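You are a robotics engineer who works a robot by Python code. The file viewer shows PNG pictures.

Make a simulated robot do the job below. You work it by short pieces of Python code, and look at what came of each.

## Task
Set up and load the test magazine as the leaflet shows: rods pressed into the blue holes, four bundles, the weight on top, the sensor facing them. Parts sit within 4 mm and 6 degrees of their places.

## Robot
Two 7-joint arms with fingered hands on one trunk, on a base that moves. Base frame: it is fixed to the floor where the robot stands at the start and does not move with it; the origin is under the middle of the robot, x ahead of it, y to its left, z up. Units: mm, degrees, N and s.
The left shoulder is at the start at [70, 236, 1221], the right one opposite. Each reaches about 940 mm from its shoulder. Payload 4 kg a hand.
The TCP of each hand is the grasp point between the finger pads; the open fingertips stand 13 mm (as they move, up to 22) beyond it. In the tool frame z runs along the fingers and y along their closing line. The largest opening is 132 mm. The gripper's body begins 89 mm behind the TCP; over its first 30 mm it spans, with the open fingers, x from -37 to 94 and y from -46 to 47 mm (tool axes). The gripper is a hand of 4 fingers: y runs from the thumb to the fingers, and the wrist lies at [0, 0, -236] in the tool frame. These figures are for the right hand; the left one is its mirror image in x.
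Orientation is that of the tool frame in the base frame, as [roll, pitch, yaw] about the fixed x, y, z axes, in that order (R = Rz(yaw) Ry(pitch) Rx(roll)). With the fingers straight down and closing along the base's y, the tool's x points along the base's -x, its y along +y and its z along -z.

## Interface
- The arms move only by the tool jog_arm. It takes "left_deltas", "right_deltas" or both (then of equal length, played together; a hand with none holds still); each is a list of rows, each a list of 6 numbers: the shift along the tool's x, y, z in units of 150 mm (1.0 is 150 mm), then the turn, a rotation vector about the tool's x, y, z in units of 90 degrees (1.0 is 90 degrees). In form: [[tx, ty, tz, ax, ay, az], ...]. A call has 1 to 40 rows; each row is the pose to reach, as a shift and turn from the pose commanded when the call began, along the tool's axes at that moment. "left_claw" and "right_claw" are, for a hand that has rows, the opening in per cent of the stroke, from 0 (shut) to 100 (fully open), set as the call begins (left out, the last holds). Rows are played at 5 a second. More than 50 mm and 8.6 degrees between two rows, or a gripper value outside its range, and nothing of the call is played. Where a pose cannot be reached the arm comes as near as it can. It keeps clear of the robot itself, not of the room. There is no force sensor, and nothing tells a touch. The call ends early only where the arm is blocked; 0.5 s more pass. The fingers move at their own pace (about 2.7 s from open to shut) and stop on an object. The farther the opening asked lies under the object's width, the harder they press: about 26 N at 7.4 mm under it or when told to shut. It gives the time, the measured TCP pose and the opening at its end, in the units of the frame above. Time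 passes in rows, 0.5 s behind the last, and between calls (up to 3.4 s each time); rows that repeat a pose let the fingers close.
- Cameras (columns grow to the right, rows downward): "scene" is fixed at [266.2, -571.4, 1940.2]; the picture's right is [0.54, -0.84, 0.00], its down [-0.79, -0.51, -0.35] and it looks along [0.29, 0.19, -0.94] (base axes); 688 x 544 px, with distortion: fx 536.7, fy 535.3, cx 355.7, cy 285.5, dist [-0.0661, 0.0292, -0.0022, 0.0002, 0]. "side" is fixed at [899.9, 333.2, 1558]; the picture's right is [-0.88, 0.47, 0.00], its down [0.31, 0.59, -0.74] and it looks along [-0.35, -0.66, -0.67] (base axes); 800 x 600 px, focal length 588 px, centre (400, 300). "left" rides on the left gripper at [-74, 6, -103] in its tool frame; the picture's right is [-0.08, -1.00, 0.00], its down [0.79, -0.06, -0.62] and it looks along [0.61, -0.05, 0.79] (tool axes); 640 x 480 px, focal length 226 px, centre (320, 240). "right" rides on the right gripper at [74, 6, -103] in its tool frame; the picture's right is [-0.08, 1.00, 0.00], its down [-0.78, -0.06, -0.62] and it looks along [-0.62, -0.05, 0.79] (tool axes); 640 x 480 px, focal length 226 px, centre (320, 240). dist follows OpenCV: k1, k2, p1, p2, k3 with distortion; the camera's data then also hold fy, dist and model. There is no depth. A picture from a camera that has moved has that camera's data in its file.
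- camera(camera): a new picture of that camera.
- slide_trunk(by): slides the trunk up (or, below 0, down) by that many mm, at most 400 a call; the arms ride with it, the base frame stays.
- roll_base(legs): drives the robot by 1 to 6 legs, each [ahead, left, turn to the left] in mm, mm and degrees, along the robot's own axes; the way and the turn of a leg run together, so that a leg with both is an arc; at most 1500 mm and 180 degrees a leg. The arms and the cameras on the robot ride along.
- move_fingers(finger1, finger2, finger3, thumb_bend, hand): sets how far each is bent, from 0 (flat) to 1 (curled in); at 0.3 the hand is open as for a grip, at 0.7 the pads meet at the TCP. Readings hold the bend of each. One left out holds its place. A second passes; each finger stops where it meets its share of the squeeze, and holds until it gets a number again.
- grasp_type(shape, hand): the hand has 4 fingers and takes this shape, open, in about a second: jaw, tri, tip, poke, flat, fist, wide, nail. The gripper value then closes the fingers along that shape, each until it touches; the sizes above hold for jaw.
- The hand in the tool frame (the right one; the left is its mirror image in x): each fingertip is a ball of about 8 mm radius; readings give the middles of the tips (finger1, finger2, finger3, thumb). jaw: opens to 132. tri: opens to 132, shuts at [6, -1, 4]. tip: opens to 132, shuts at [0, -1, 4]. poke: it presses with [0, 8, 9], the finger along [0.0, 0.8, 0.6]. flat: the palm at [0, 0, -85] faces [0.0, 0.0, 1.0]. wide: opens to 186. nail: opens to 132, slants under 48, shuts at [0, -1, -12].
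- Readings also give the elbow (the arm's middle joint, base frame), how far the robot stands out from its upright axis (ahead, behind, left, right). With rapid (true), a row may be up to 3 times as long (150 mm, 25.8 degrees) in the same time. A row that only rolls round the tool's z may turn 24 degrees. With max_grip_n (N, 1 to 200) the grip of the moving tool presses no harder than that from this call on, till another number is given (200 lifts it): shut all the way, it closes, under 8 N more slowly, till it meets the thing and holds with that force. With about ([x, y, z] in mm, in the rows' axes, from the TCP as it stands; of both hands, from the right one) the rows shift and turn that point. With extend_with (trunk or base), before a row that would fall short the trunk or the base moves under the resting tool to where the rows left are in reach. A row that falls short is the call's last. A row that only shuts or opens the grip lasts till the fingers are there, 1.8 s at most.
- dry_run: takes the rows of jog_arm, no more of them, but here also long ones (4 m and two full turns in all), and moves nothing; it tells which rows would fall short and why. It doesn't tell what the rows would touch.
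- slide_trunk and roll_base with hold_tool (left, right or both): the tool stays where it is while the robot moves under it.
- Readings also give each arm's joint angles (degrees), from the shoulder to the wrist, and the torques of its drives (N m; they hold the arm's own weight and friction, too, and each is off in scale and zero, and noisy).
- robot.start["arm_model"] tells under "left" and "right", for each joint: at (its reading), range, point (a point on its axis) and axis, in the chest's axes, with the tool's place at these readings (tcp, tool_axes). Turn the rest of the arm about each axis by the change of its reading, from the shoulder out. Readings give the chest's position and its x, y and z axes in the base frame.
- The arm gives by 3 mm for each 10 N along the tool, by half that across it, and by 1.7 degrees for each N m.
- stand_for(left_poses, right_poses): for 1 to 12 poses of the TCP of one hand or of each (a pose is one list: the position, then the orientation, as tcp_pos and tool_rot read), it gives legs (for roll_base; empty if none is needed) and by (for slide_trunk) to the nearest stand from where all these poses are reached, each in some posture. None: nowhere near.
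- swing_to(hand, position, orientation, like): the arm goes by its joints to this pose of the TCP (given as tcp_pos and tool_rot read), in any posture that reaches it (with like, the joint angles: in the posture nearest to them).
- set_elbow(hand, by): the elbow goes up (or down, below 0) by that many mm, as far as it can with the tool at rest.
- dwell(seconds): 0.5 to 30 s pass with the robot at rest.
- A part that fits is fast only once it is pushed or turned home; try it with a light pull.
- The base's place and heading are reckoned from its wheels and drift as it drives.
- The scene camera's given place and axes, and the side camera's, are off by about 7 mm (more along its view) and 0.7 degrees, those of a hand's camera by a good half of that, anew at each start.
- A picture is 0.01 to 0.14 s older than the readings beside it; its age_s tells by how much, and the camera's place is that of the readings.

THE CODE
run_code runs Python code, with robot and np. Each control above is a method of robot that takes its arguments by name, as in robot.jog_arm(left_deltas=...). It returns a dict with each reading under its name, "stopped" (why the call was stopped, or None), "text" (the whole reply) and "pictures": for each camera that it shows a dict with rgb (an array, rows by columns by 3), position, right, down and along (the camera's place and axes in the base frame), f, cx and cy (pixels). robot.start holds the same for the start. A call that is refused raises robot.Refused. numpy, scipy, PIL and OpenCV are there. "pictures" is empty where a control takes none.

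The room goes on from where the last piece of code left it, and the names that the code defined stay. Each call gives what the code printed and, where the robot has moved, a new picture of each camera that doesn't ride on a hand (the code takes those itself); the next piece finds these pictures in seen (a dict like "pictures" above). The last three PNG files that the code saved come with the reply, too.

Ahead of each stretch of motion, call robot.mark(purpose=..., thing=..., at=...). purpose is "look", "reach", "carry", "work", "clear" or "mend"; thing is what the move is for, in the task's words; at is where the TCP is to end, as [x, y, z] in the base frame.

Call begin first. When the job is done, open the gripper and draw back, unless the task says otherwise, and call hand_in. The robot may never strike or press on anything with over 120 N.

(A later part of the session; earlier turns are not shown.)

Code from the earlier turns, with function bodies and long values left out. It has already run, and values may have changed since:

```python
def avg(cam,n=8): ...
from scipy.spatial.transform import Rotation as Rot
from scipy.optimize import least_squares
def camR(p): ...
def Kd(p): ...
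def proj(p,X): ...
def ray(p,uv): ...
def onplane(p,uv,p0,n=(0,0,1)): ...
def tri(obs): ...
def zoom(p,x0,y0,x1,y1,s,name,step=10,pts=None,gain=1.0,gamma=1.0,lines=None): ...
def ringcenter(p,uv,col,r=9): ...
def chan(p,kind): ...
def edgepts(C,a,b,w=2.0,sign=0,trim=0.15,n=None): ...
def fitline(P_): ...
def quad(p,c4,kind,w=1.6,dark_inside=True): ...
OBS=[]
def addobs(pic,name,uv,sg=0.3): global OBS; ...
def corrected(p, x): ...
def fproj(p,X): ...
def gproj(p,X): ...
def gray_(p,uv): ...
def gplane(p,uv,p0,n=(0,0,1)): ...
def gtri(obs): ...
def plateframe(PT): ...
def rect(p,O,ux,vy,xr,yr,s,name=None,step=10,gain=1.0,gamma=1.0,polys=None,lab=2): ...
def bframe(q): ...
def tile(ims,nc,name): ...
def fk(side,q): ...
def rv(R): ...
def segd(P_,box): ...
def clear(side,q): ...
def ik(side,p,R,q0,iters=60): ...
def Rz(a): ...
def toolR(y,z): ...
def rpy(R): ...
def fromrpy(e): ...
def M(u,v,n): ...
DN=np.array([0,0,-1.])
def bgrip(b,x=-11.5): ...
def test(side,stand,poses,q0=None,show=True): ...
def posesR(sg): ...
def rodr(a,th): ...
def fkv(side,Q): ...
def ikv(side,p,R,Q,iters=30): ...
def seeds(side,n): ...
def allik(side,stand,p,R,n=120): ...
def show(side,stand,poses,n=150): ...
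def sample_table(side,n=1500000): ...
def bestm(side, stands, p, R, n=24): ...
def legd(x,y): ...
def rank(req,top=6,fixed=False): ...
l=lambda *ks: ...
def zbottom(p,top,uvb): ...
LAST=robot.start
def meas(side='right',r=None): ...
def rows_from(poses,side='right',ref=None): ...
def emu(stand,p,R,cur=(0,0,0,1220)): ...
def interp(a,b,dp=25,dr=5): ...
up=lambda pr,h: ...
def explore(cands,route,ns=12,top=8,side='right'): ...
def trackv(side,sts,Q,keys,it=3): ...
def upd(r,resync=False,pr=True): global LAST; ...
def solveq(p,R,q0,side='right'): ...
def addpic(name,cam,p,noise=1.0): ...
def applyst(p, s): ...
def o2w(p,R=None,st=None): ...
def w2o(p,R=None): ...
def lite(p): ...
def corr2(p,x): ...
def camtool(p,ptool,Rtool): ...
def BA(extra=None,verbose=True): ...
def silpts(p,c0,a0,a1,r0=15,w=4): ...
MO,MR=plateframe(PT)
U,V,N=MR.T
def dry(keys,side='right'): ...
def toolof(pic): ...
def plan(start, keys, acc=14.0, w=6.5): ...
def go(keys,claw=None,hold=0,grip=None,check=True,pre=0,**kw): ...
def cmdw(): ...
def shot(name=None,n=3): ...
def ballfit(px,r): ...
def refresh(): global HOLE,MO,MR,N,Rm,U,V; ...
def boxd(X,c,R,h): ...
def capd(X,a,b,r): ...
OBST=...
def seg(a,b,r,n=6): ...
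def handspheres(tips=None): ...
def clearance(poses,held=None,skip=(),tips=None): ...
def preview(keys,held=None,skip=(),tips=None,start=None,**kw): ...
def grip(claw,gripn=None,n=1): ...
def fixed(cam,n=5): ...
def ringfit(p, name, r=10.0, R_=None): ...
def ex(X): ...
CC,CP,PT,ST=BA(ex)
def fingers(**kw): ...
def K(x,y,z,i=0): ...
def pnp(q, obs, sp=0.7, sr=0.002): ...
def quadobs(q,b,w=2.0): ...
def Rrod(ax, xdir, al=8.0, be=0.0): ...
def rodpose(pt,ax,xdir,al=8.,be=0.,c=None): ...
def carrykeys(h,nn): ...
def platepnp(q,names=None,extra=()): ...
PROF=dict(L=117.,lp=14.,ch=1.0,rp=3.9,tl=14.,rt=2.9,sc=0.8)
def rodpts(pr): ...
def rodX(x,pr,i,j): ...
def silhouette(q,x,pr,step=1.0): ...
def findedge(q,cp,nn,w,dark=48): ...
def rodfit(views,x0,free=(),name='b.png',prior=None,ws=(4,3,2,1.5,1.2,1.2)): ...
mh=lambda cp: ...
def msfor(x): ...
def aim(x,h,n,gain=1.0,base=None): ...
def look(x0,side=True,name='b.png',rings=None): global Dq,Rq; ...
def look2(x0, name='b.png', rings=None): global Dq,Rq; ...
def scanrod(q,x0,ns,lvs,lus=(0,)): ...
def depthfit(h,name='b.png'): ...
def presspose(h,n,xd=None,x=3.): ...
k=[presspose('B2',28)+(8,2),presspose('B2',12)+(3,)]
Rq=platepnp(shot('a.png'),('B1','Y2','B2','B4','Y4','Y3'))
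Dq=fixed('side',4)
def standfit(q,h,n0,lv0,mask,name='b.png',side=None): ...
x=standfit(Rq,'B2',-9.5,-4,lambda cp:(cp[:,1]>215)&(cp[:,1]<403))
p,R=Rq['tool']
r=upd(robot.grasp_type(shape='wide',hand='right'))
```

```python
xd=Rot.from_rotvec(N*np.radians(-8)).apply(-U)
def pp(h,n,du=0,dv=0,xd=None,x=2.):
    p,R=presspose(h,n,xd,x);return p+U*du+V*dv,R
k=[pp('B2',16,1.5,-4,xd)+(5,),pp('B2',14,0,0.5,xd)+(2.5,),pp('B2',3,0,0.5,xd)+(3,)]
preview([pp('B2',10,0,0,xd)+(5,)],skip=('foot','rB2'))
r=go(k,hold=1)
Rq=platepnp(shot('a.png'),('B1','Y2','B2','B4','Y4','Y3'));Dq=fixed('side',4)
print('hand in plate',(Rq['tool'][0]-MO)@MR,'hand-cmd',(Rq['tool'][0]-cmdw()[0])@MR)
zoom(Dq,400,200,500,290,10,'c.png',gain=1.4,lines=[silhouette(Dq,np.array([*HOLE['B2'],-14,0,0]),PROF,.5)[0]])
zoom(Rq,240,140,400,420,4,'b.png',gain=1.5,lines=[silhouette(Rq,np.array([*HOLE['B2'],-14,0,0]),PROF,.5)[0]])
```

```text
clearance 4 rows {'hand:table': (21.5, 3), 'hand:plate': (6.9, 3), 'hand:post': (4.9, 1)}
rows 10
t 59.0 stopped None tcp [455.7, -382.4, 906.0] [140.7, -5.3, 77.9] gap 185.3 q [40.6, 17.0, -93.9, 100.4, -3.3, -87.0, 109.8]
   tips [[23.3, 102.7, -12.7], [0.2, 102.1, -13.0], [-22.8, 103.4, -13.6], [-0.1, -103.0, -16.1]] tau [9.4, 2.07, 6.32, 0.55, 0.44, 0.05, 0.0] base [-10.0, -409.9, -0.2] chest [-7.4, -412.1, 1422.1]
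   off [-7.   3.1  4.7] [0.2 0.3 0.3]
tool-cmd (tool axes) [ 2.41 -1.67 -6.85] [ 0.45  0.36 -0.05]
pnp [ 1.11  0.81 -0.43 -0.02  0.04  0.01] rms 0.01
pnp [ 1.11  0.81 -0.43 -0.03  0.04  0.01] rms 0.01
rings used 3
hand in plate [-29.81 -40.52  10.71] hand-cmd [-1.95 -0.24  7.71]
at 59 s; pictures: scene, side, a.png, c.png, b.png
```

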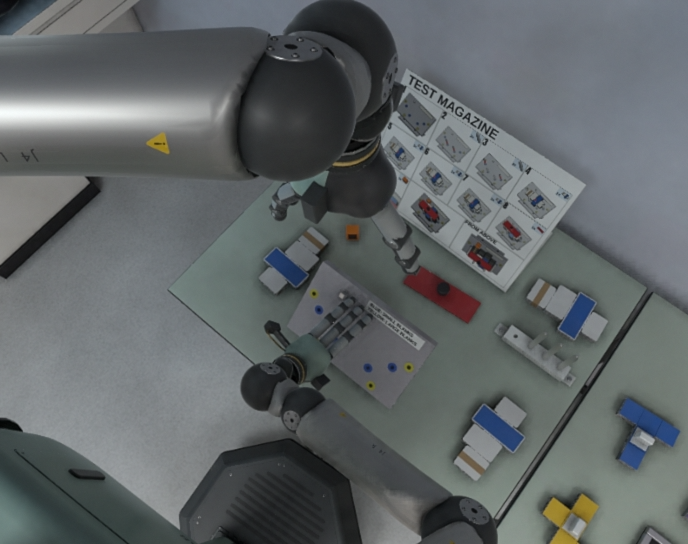

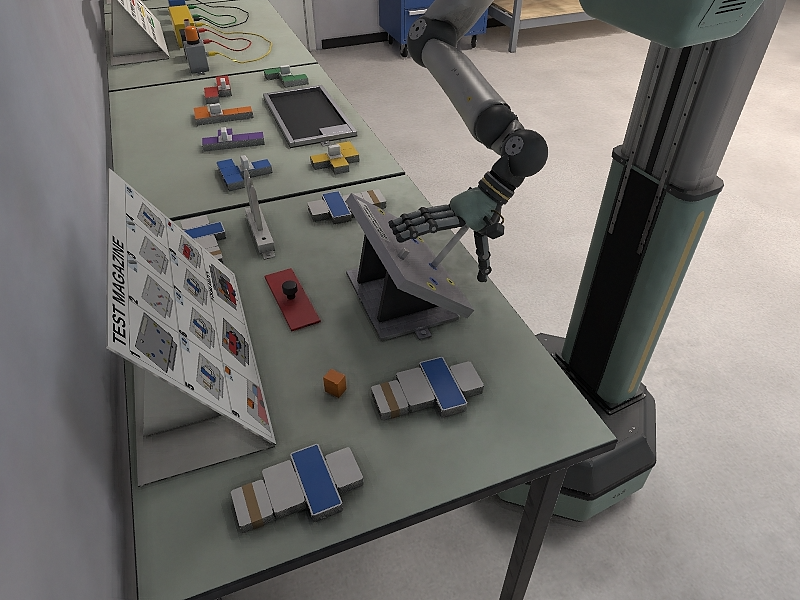

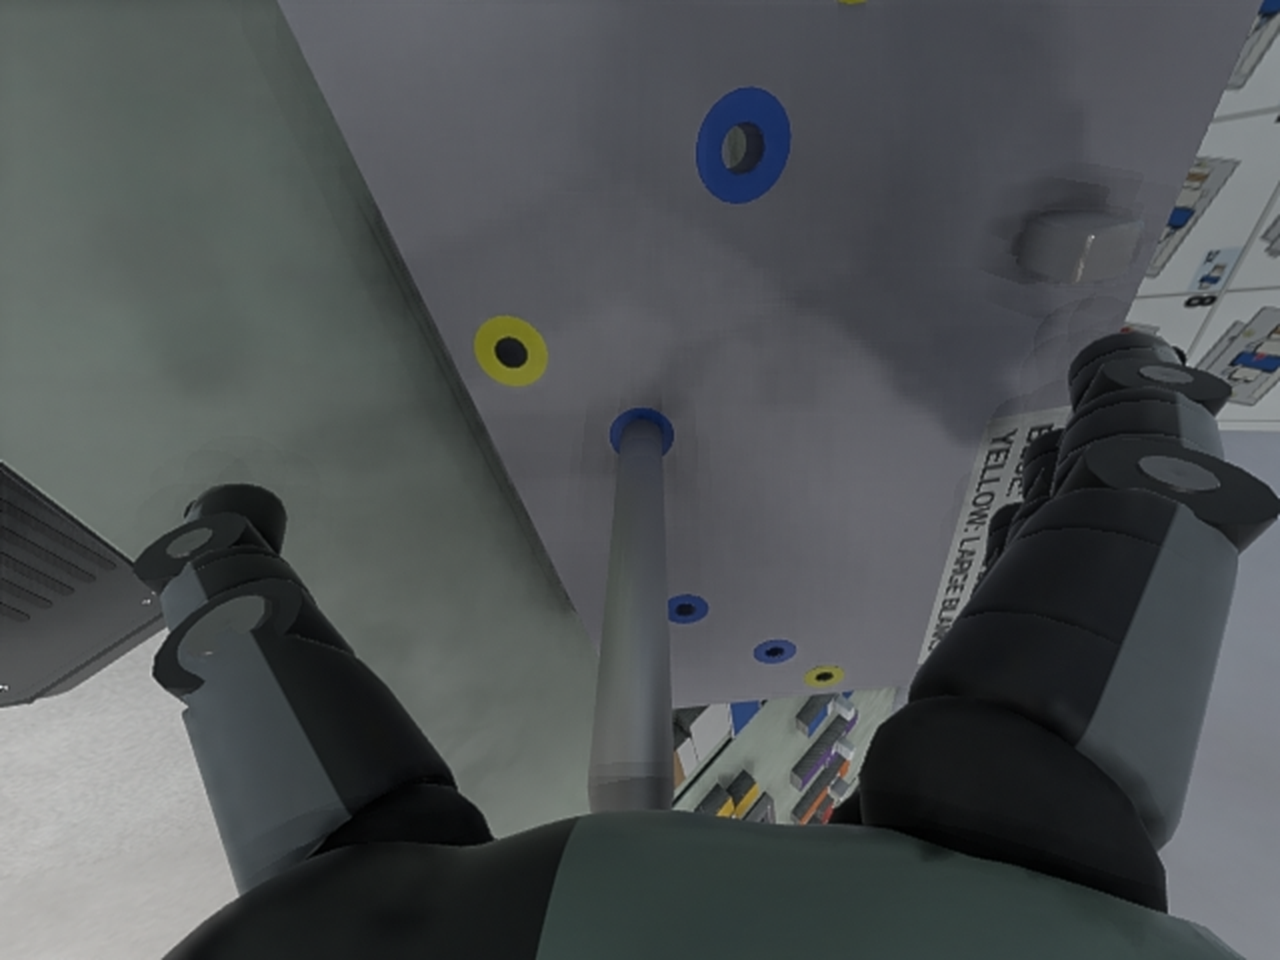

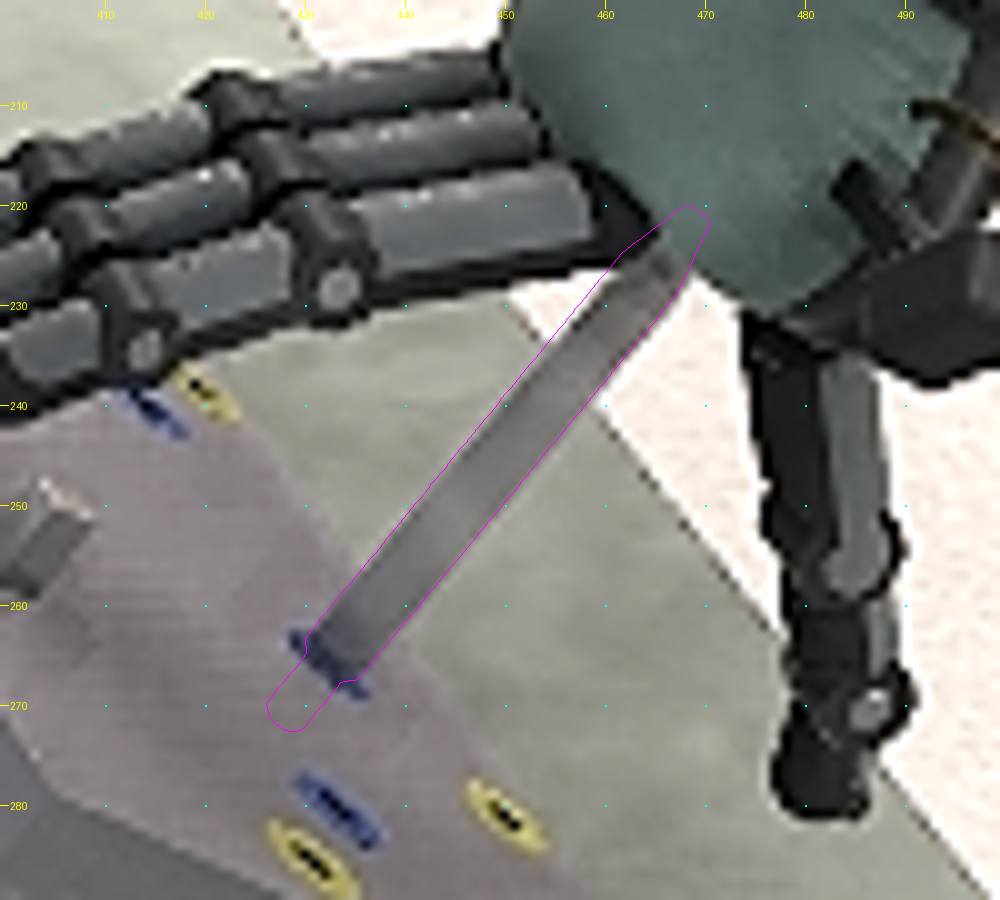

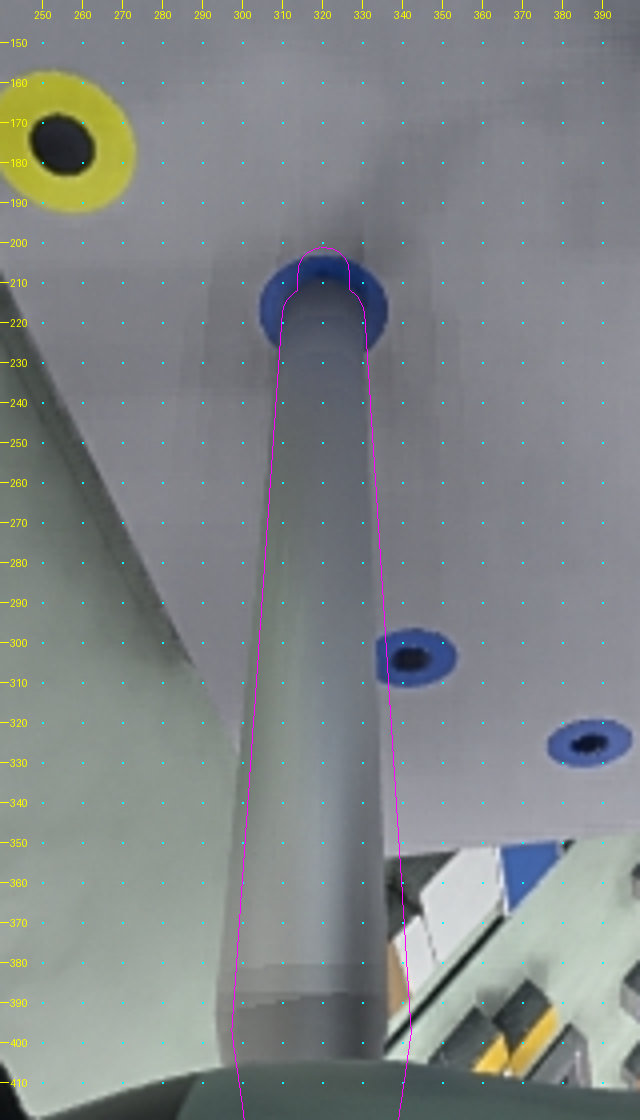

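```python
x=standfit(Rq,'B2',-14,-1,lambda cp:(cp[:,1]>212)&(cp[:,1]<403),name='c.png')
robot.mark(purpose='clear',thing='first rod, pressed home',at=w2o(presspose('B2',130)[0]).tolist())
r=go([pp('B2',25,0,0,xd)+(6,3),pp('B2',105,0,0,xd)+(22,15),pp('B2',130,15,8)+(22,)])
Rq=platepnp(shot('a.png'),('B1','Y1','Y2','B4','Y4','Y3'));Dq=fixed('side',4)
x=standfit(Rq,'B2',-14,0,lambda cp:cp[:,1]>0)
zoom(Dq,400,200,500,290,10,'c.png',gain=1.4,lines=[silhouette(Dq,np.array([*HOLE['B2'],-14,0,0]),PROF,.5)[0]])
```

```text
depth -15.04 lean [-0.01 -0.79] 0.16 359
rows 10
t 61.5 stopped None tcp [387.1, -393.4, 1002.8] [140.1, 0.1, 83.8] gap 185.3 q [38.8, 19.2, -91.4, 121.6, -5.2, -106.4, 101.0]
   tips [[23.3, 102.7, -12.7], [0.2, 102.1, -13.0], [-22.8, 103.4, -13.6], [-0.1, -103.0, -16.1]] tau [9.01, -2.92, 5.63, 6.68, 0.54, -0.17, 0.02] base [-9.9, -409.9, -0.2] chest [-3.4, -412.4, 1422.6]
   off [ 1.2 -1.1 -0.9] [-0.1  0.1 -0. ]
tool-cmd (tool axes) [-0.25  1.39  1.38] [ 0.06 -0.   -0.1 ]
pnp [-0.64  0.09 -0.84  0.01 -0.01  0.02] rms 0.06
pnp [-0.65  0.1  -0.84  0.01 -0.01  0.02] rms 0.06
rings used 4
depth -13.45 lean [-0.27 -0.45] 0.15 108
at 61 s; pictures: scene, side, a.png, b.png, c.png
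```

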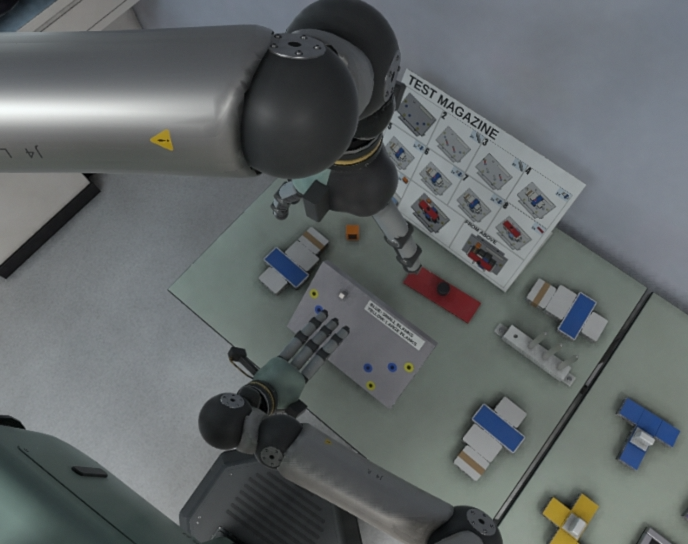

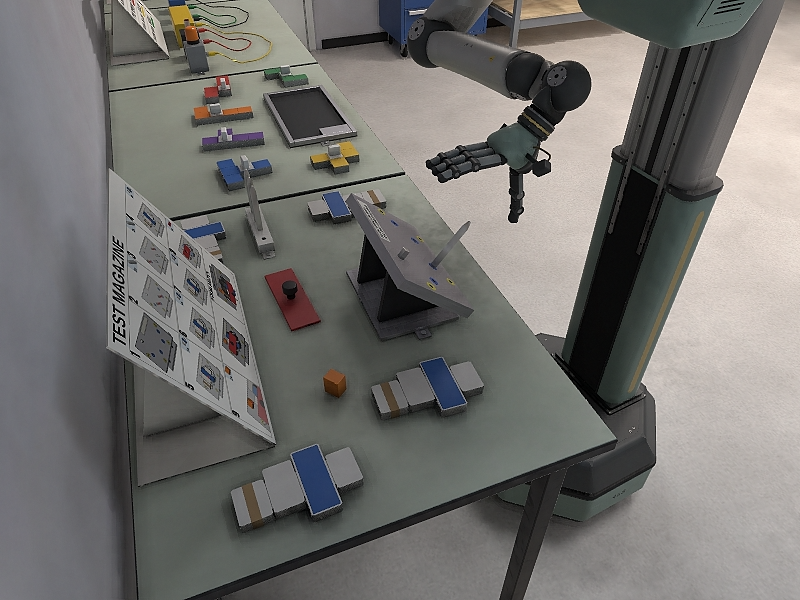

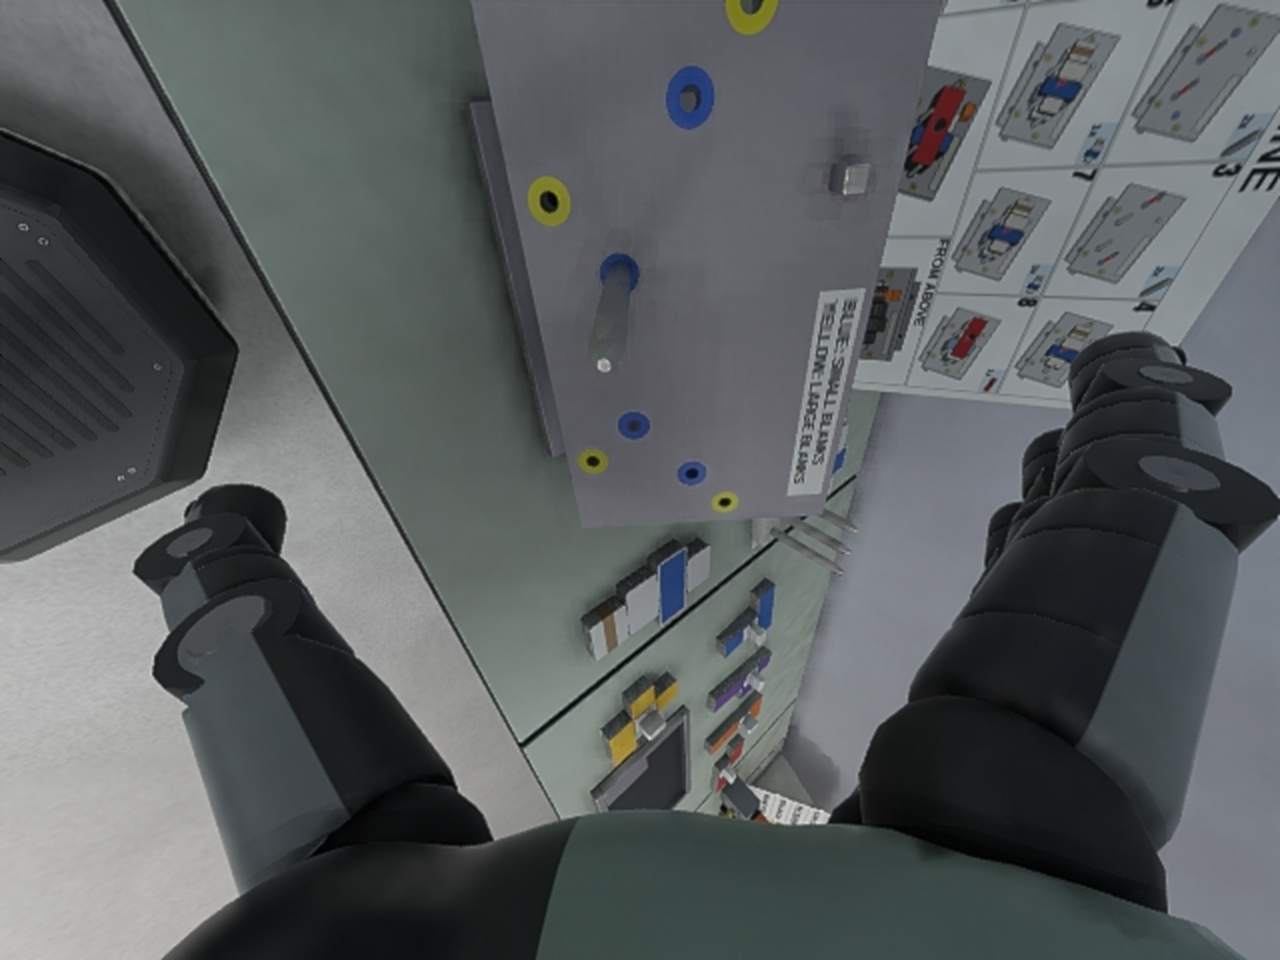

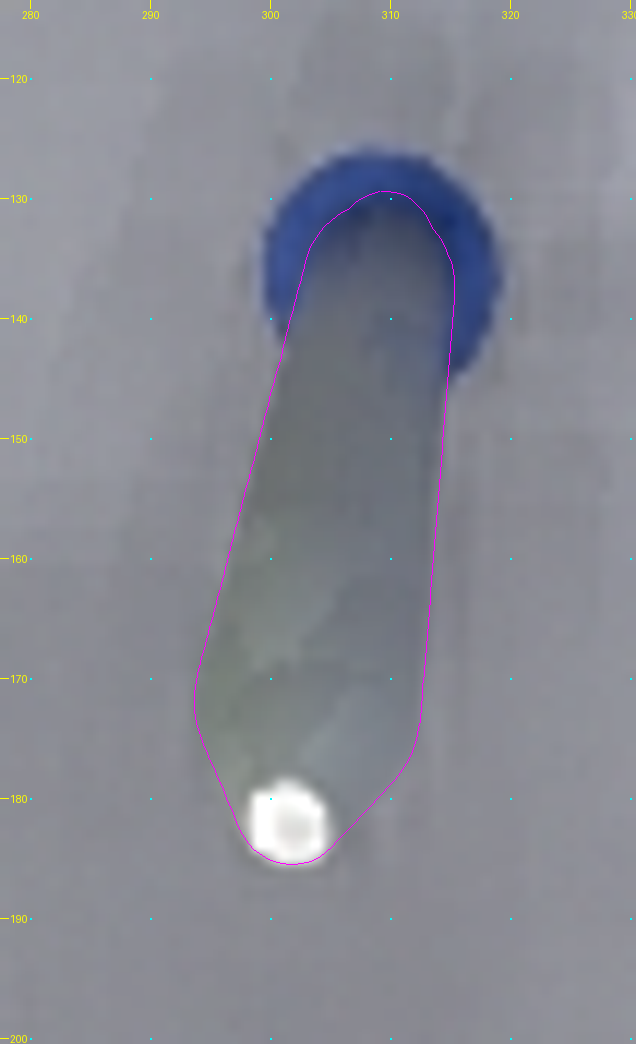

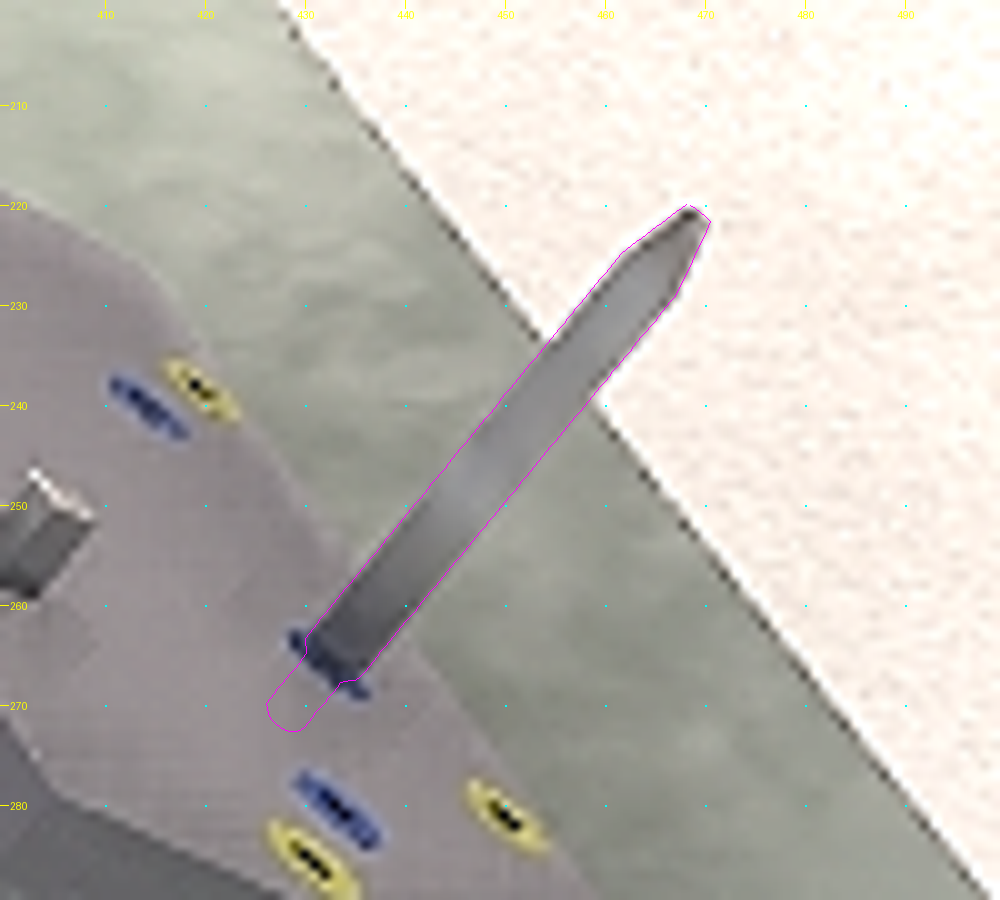

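```python
addpic('R10','right',Rq['raw'],1.4)
for k in('B1','Y2','B3','Y3','B4','Y4'):
    f=ringfit(Rq,k,9.3);print(k,f[1:]);addobs('R10',k,f[0],0.12)
for X_,uv,sg in quadobs(Rq,'C',1.2): pass
qd=quad(Rq,gproj(Rq,[PT[f'C{i}q'] for i in range(4)]),'R',1.2)
for i in range(4): addobs('R10',f'C{i}q',qd[i],.4)
OBS=[o for o in OBS if not(o[0]=='R5' and o[1] in('B4','Y4'))]
CC,CP,PT,ST=BA(ex,False);refresh();print(HOLE);D=CP['D0'];S=CP['S0']
rr=np.array([PT[f'rt{i}'] for i in range(4)]);rowdir=rr[3]-rr[0];rowdir[2]=0;rowdir/=np.linalg.norm(rowdir)
Rk=toolR(np.cross([0,0,1.],rowdir),DN)
RODS=[rr.mean(0)+rowdir*36*(i-1.5)*np.linalg.norm(rr[3]-rr[0])/108 for i in range(4)];print(RODS)
S1=fixed('scene')
zoom(S1,510,315,590,385,10,'a.png',gain=1.4,pts=gproj(S1,RODS))
```

```text
B1 (array([-0.  , -0.01, -0.  ]), np.float64(9.305273072321048), 48, np.float64(0.006683943873355247))
Y2 (array([0.01, 0.04, 0.  ]), np.float64(9.291802591301744), 48, np.float64(0.009550744945503453))
B3 (array([-0.08,  0.07,  0.  ]), np.float64(9.180238340809982), 48, np.float64(0.07436125557128825))
Y3 (array([ 0.16, -0.06,  0.  ]), np.float64(9.146699639479133), 48, np.float64(0.10594305891664035))
B4 (array([-0.2,  0. ,  0. ]), np.float64(9.164990272104816), 48, np.float64(0.11437029341550442))
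Y4 (array([0.19, 0.03, 0.  ]), np.float64(9.170689359974196), 48, np.float64(0.12127443110561131))
scene [ 3.92  0.78  7.01  0.1  -1.07  0.31] +- [2.44 2.28 2.08 0.1  0.12 0.11]
side [-0.51  0.43  4.74  0.22 -0.1  -0.12] +- [2.3  1.65 2.4  0.08 0.11 0.11]
left [ 2.48  2.23 -3.77 -0.14  0.14 -0.06] +- [1.2  1.56 1.45 0.14 0.11 0.11]
right [-0.84  1.73  3.55  0.23  0.22  0.03] +- [0.62 0.47 1.22 0.1  0.09 0.09]
stands [array([0., 0., 0.]), array([-1.72,  8.88,  0.05])] ball 7.753333596617684
{'B1': array([-91.85,  -6.29]), 'B2': array([-29.79, -40.46]), 'B3': array([ 54.01, -40.42]), 'B4': array([92.18, -6.26]), 'post': array([-61.59,  57.58])}
[array([ 687.78, -677.27,  945.47]), array([ 683.7 , -712.8 ,  945.47]), array([ 679.61, -748.34,  945.47]), array([ 675.53, -783.87,  945.47])]
at 61 s; pictures: a.png
```

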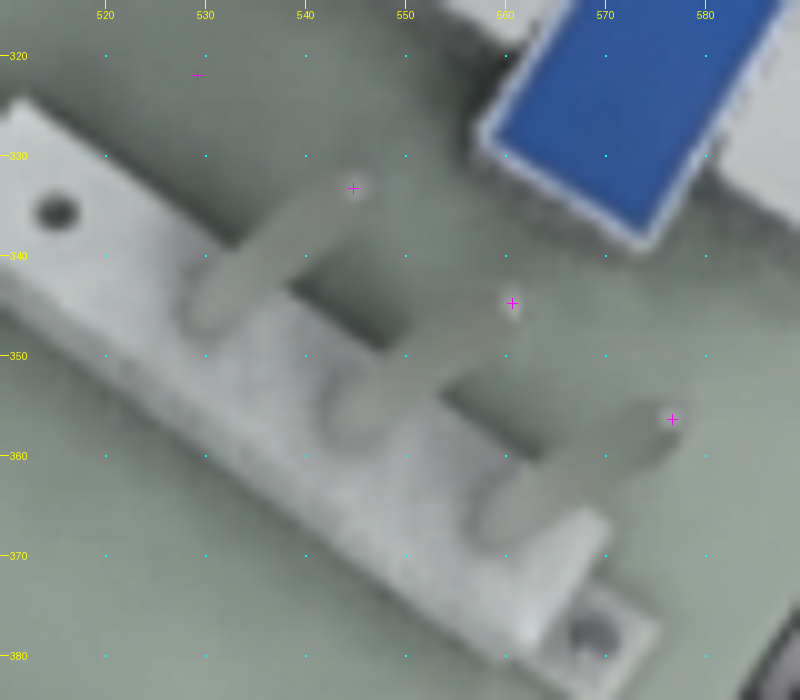

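```python
AL,BE=9.,-2.
CG=np.array([10.6,-0.3,1.])
def pickkeys(i):
    o=-Rk[:,0]*0
    f=lambda z,dx:rodpose(RODS[i]+Rk[:,0]*dx+[0,0,z],DN,Rk[:,0],AL,BE)
    return [rodpose(M(115,80,125),-N,-U,AL,BE)+(40,90),f(50,3.5)+(38,30),f(-5,3.2)+(18,5),f(-56,2.2)+(13,)]
robot.mark(purpose='reach',thing='second rod in the rack',at=w2o(pickkeys(1)[-1][0]).tolist())
r=fingers(finger1=0.75,finger2=0.63,thumb_bend=0.63)
k=pickkeys(1);preview(k,skip=('foot',),tips=[[23,-1.6,-1],[0,20,4.5],[-23,103,-13],[0,-20,4]])
r=go(k);print(r['right_bend'])
Ra=shot()
zoom(Ra,240,130,410,350,6,'a.png',gain=1.4)
```

```text
t 62.7 stopped None tcp [387.0, -391.9, 1003.7] [140.1, 0.1, 83.9] gap 100.3 q [38.8, 19.1, -91.3, 121.5, -5.1, -106.5, 100.9]
   tips [[22.7, 58.1, 10.1], [0.0, 58.4, 9.3], [-22.8, 103.4, -13.6], [0.8, -55.1, 10.1]] tau [8.22, -2.65, 6.17, 7.06, 0.42, -0.12, 0.04] base [-9.9, -409.9, -0.2] chest [-3.5, -412.4, 1422.6]
   bend [0.39, 0.39, 0.01, 0.31]
clearance 21 rows {'hand:rack1': (-1.2, 20), 'hand:rack2': (17.3, 20), 'hand:rB2': (17.3, 0)}
rows 21
t 68.1 stopped None tcp [684.0, -730.7, 890.7] [177.7, 8.9, 83.2] gap 16.4 q [43.6, 5.3, -6.1, 40.9, 8.6, -82.9, -1.0]
   tips [[23.5, -0.3, -1.5], [-0.2, 20.0, 4.7], [-22.8, 103.4, -13.6], [0.1, -20.4, 3.7]] tau [15.49, 2.05, -0.69, 9.09, 0.25, 0.0, 0.07] base [-9.9, -409.9, -0.2] chest [-3.5, -412.8, 1423.0]
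   off [-0.5 -0.8 -1.4] [ 0.1 -0.3 -0.1]
[0.75, 0.63, 0.01, 0.63]
tool-cmd (tool axes) [-1.08  0.13 -0.15] [-0.1   0.05  0.27]
at 68 s; pictures: scene, side, a.png
```

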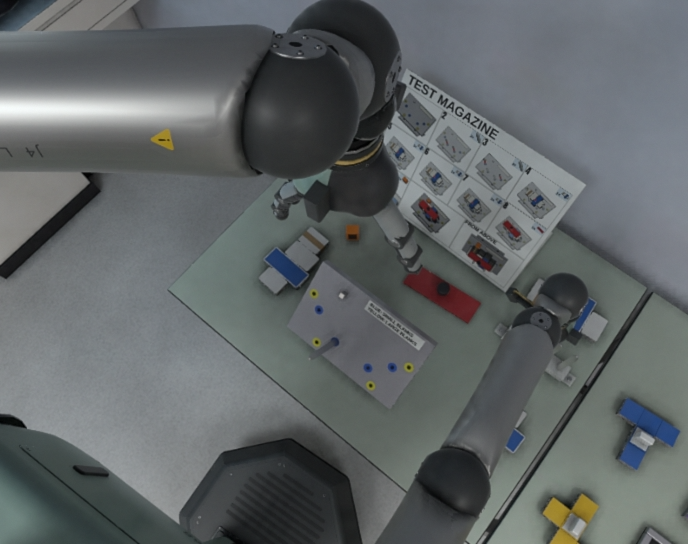

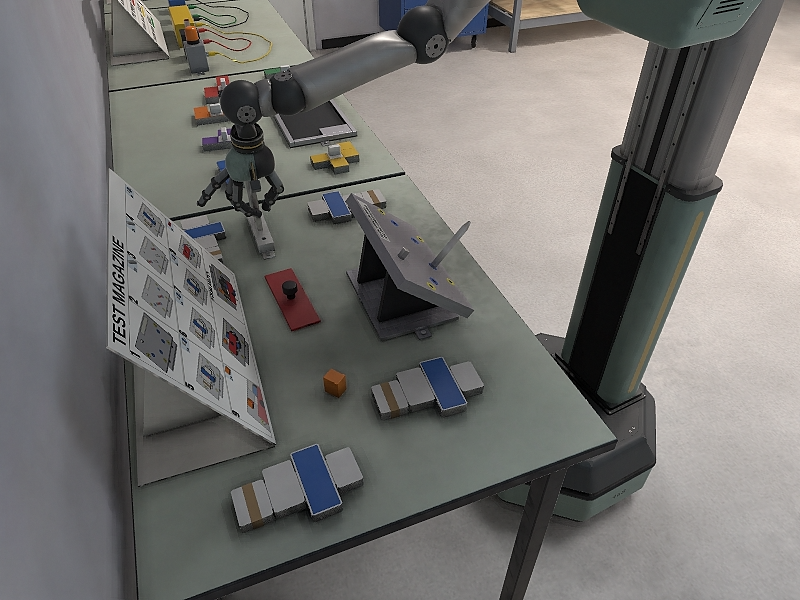

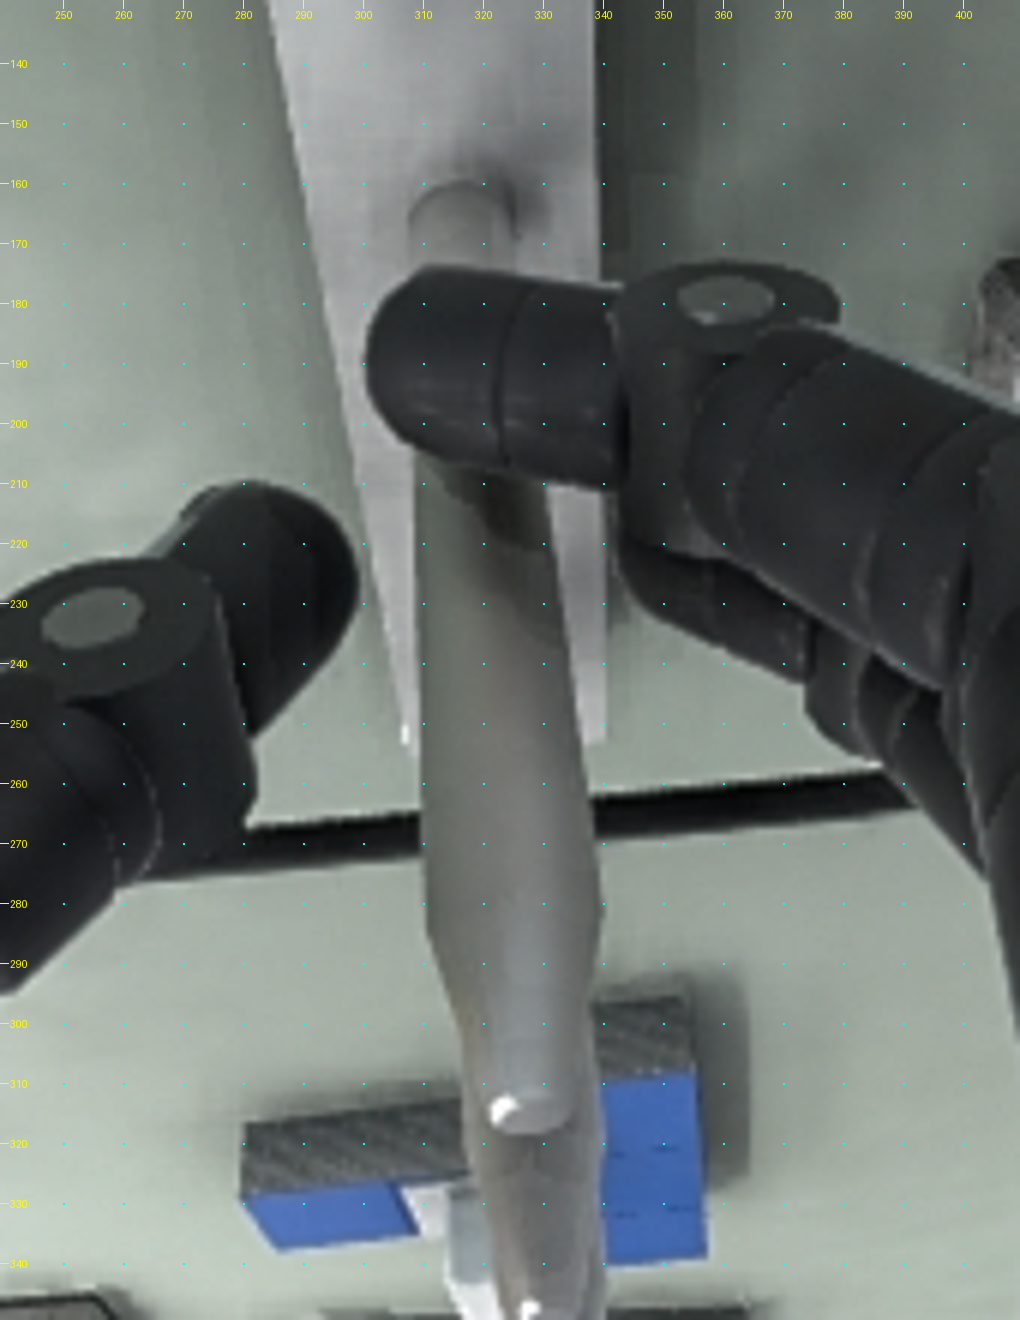

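```python
r=fingers(finger2=0.722,thumb_bend=0.725)
Rb=shot()
robot.mark(purpose='carry',thing='second rod to the lower right blue hole',at=w2o(rodpose(M(*HOLE['B3'],48),-N,-U,AL,BE)[0]).tolist())
p0,R0_=cmdw()
r=go([(p0-Rk[:,0]*1.5+[0,0,1],R0_,0.6),(p0-Rk[:,0]*1.5+[0,0,8],R0_,1.8)]);print(r['right_bend'])
Rc_=shot()
tile([zoom(Rb,260,130,400,350,5,None,gain=1.4),zoom(Rc_,260,130,400,350,5,None,gain=1.4)],2,'b.png')
```

```text
t 69.4 stopped None tcp [683.8, -730.6, 891.0] [177.9, 8.9, 83.1] gap 8.9 q [43.5, 5.3, -6.2, 41.0, 8.7, -83.0, -1.0]
   tips [[22.7, -1.0, -0.7], [-0.1, 5.9, 3.8], [-22.8, 103.4, -13.6], [0.0, -5.6, 3.1]] tau [16.52, 1.41, -0.6, 8.43, 0.12, 0.15, 0.08] base [-9.9, -409.9, -0.2] chest [-3.5, -412.9, 1423.0]
   bend [0.75, 0.71, 0.01, 0.7]
tool-cmd (tool axes) [-0.96 -0.   -0.41] [-0.09  0.03  0.28]
rows 7
t 71.1 stopped None tcp [682.2, -732.8, 900.2] [178.0, 8.9, 83.2] gap 9.4 q [43.0, 5.6, -6.2, 43.3, 8.8, -84.7, -1.2]
   tips [[22.8, 0.6, -1.7], [-0.1, 5.9, 3.8], [-22.8, 103.4, -13.6], [-0.6, -5.9, 1.7]] tau [16.15, 2.3, -0.72, 8.97, 0.26, 0.1, 0.0] base [-9.9, -409.9, -0.2] chest [-3.4, -412.9, 1423.0]
   off [-2.1 -1.4  0.1] [ 0.1 -0.  -0.2]
[0.75, 0.71, 0.01, 0.72]
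tool-cmd (tool axes) [-1.65 -0.96 -0.04] [-0.13  0.09  0.26]
at 71 s; pictures: scene, side, b.png
```

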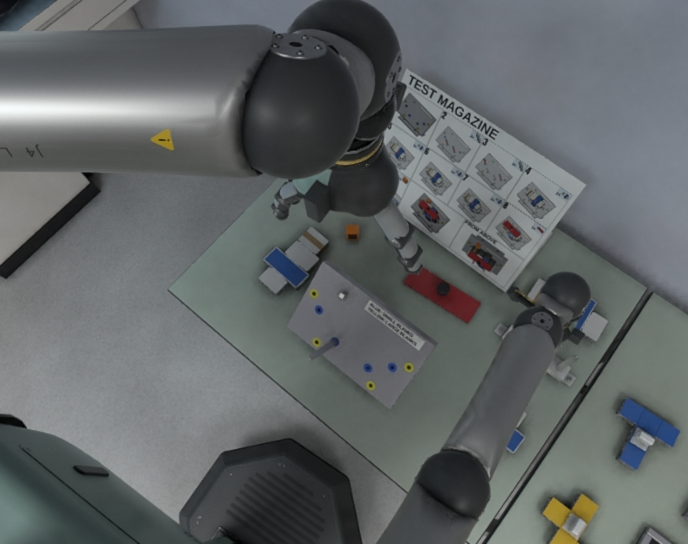

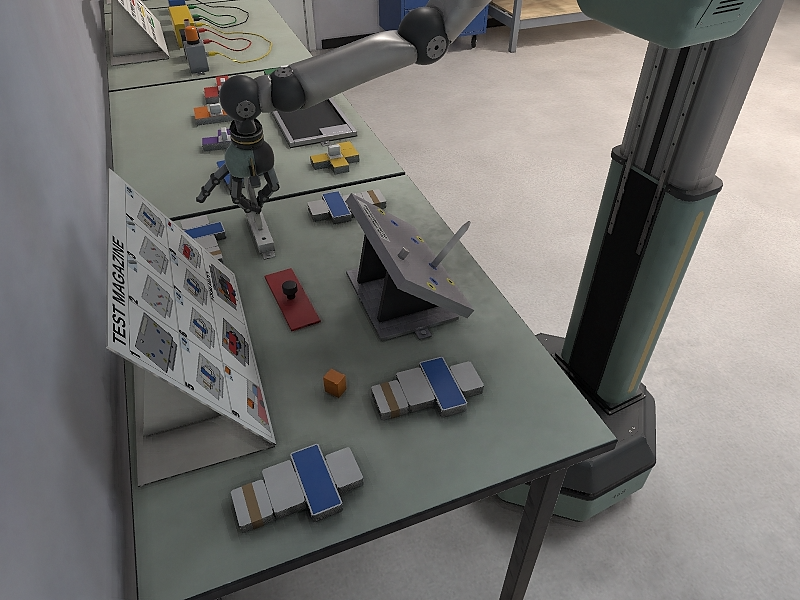

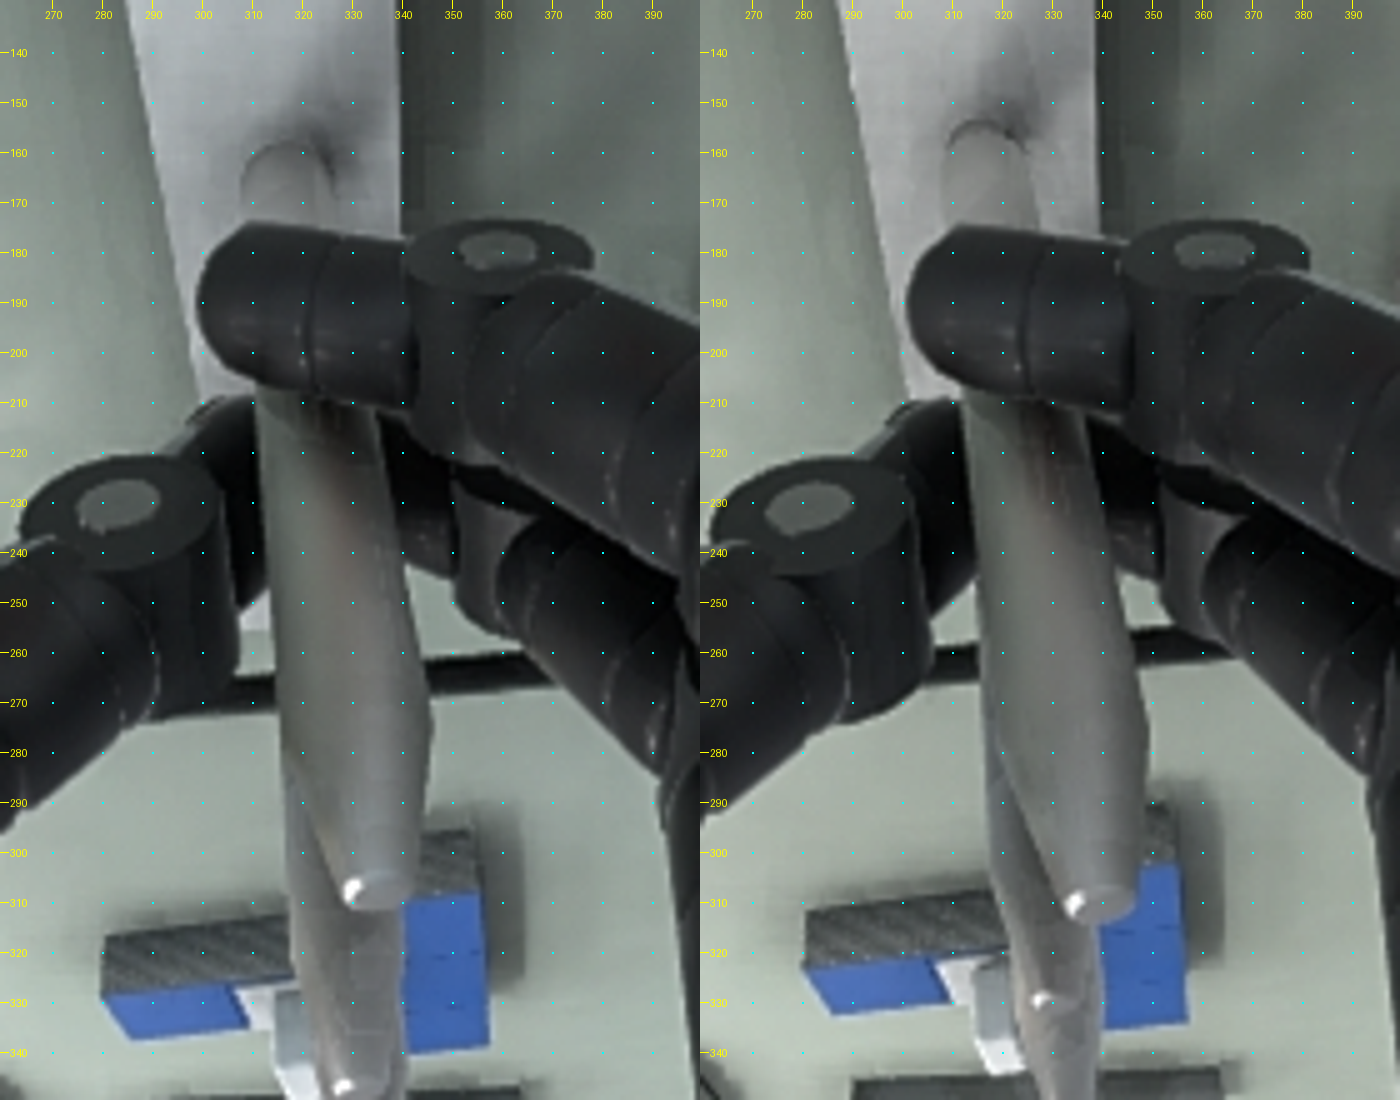

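```python
def yawx(a): return Rot.from_rotvec(N*np.radians(a)).apply(-U)
XD={'B2':yawx(0),'B3':yawx(-30),'B1':yawx(0),'B4':yawx(-20)}
AL,BE=9.8,-4.
CG=np.array([10.6,0.3,1.])
aa=np.array([np.tan(np.radians(AL)),np.tan(np.radians(BE)),1]);aa/=np.linalg.norm(aa)
RODH=np.array(seg(CG-aa*50,CG+aa*57,6,12))
def carrykeys(h,nn=70,via=(120,70,135),pre=(0,6)):
    u,v=HOLE[h];p0,R0_=cmdw();f=lambda a,b,n:rodpose(M(a,b,n),-N,XD[h],AL,BE)
    return [(p0+[0,0,14],R0_,7,3),(p0+[-8,10,95],R0_,22,45),f(*via)+(36,80),f(u+pre[0],v+pre[1],nn+28)+(30,20),f(u,v,nn)+(10,)]
del OBST['rack1']
k=carrykeys('B3');preview(k,RODH,skip=('foot','rack'))
r=go(k,w=6);print(r['right_bend'])
Rq=platepnp(shot('a.png'));Dq=fixed('side',4)
def hoverfit(h,n0=8,name='b.png'):
    p,R=Rq['tool'];e=(p+R@(CG+aa*62)-MO)@MR;ax=-(R@aa)@MR
    x0=np.r_[e,ax[0]/ax[2]*100,ax[1]/ax[2]*100]
    xs=scanrod(Rq,x0,x0[2]+np.arange(-5,5,.5),x0[4]+np.arange(-6,6.1,.4),(x0[3],));print('start',x0,xs)
    return rodfit([(Rq,mh),(Dq,msfor(xs))],xs,name=name,ws=(3,2.5,2,1.5,1.2,1.2))[0]
x=hoverfit('B3');print(x[:2]-HOLE['B3'])
```

```text
clearance 21 rows {'hand:rack2': (9.9, 0), 'held:table': (18.5, 0), 'held:plate': (7.0, 20), 'held:rack2': (24.1, 0)}
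rows 21
t 75.8 stopped None tcp [405.4, -469.6, 949.9] [141.7, -10.4, 54.2] gap 10.1 q [37.7, 25.6, -92.6, 116.7, -0.8, -105.4, 127.8]
   tips [[23.6, 1.5, -1.3], [0.0, 5.4, 2.7], [-22.8, 103.4, -13.6], [-0.2, -7.2, 2.8]] tau [8.59, -0.4, 6.25, 7.52, 0.46, -0.23, 0.03] base [-9.9, -409.9, -0.2] chest [-4.5, -413.0, 1423.2]
   off [ 0.8  0.7 -1.4] [-0.2  0.3  0.1]
[0.74, 0.71, 0.01, 0.71]
tool-cmd (tool axes) [0.04 0.52 0.28] [ 0.1  -0.24 -0.23]
pnp [-0.4  -0.46 -0.31  0.03 -0.02  0.  ] rms 0.02
pnp [-0.39 -0.46 -0.31  0.03 -0.02  0.  ] rms 0.02
rings used 4
start [ 53.67 -40.28   7.5   -0.21   0.41] [ 53.67 -40.28   8.    -0.21   6.01]
pin end (u,v,n) [ 53.64 -39.96   6.9 ] lean u,v deg [1.1  2.86] {} res 0.15 [183, 74]
[-0.37  0.46]
at 76 s; pictures: scene, side, a.png, b.png
```

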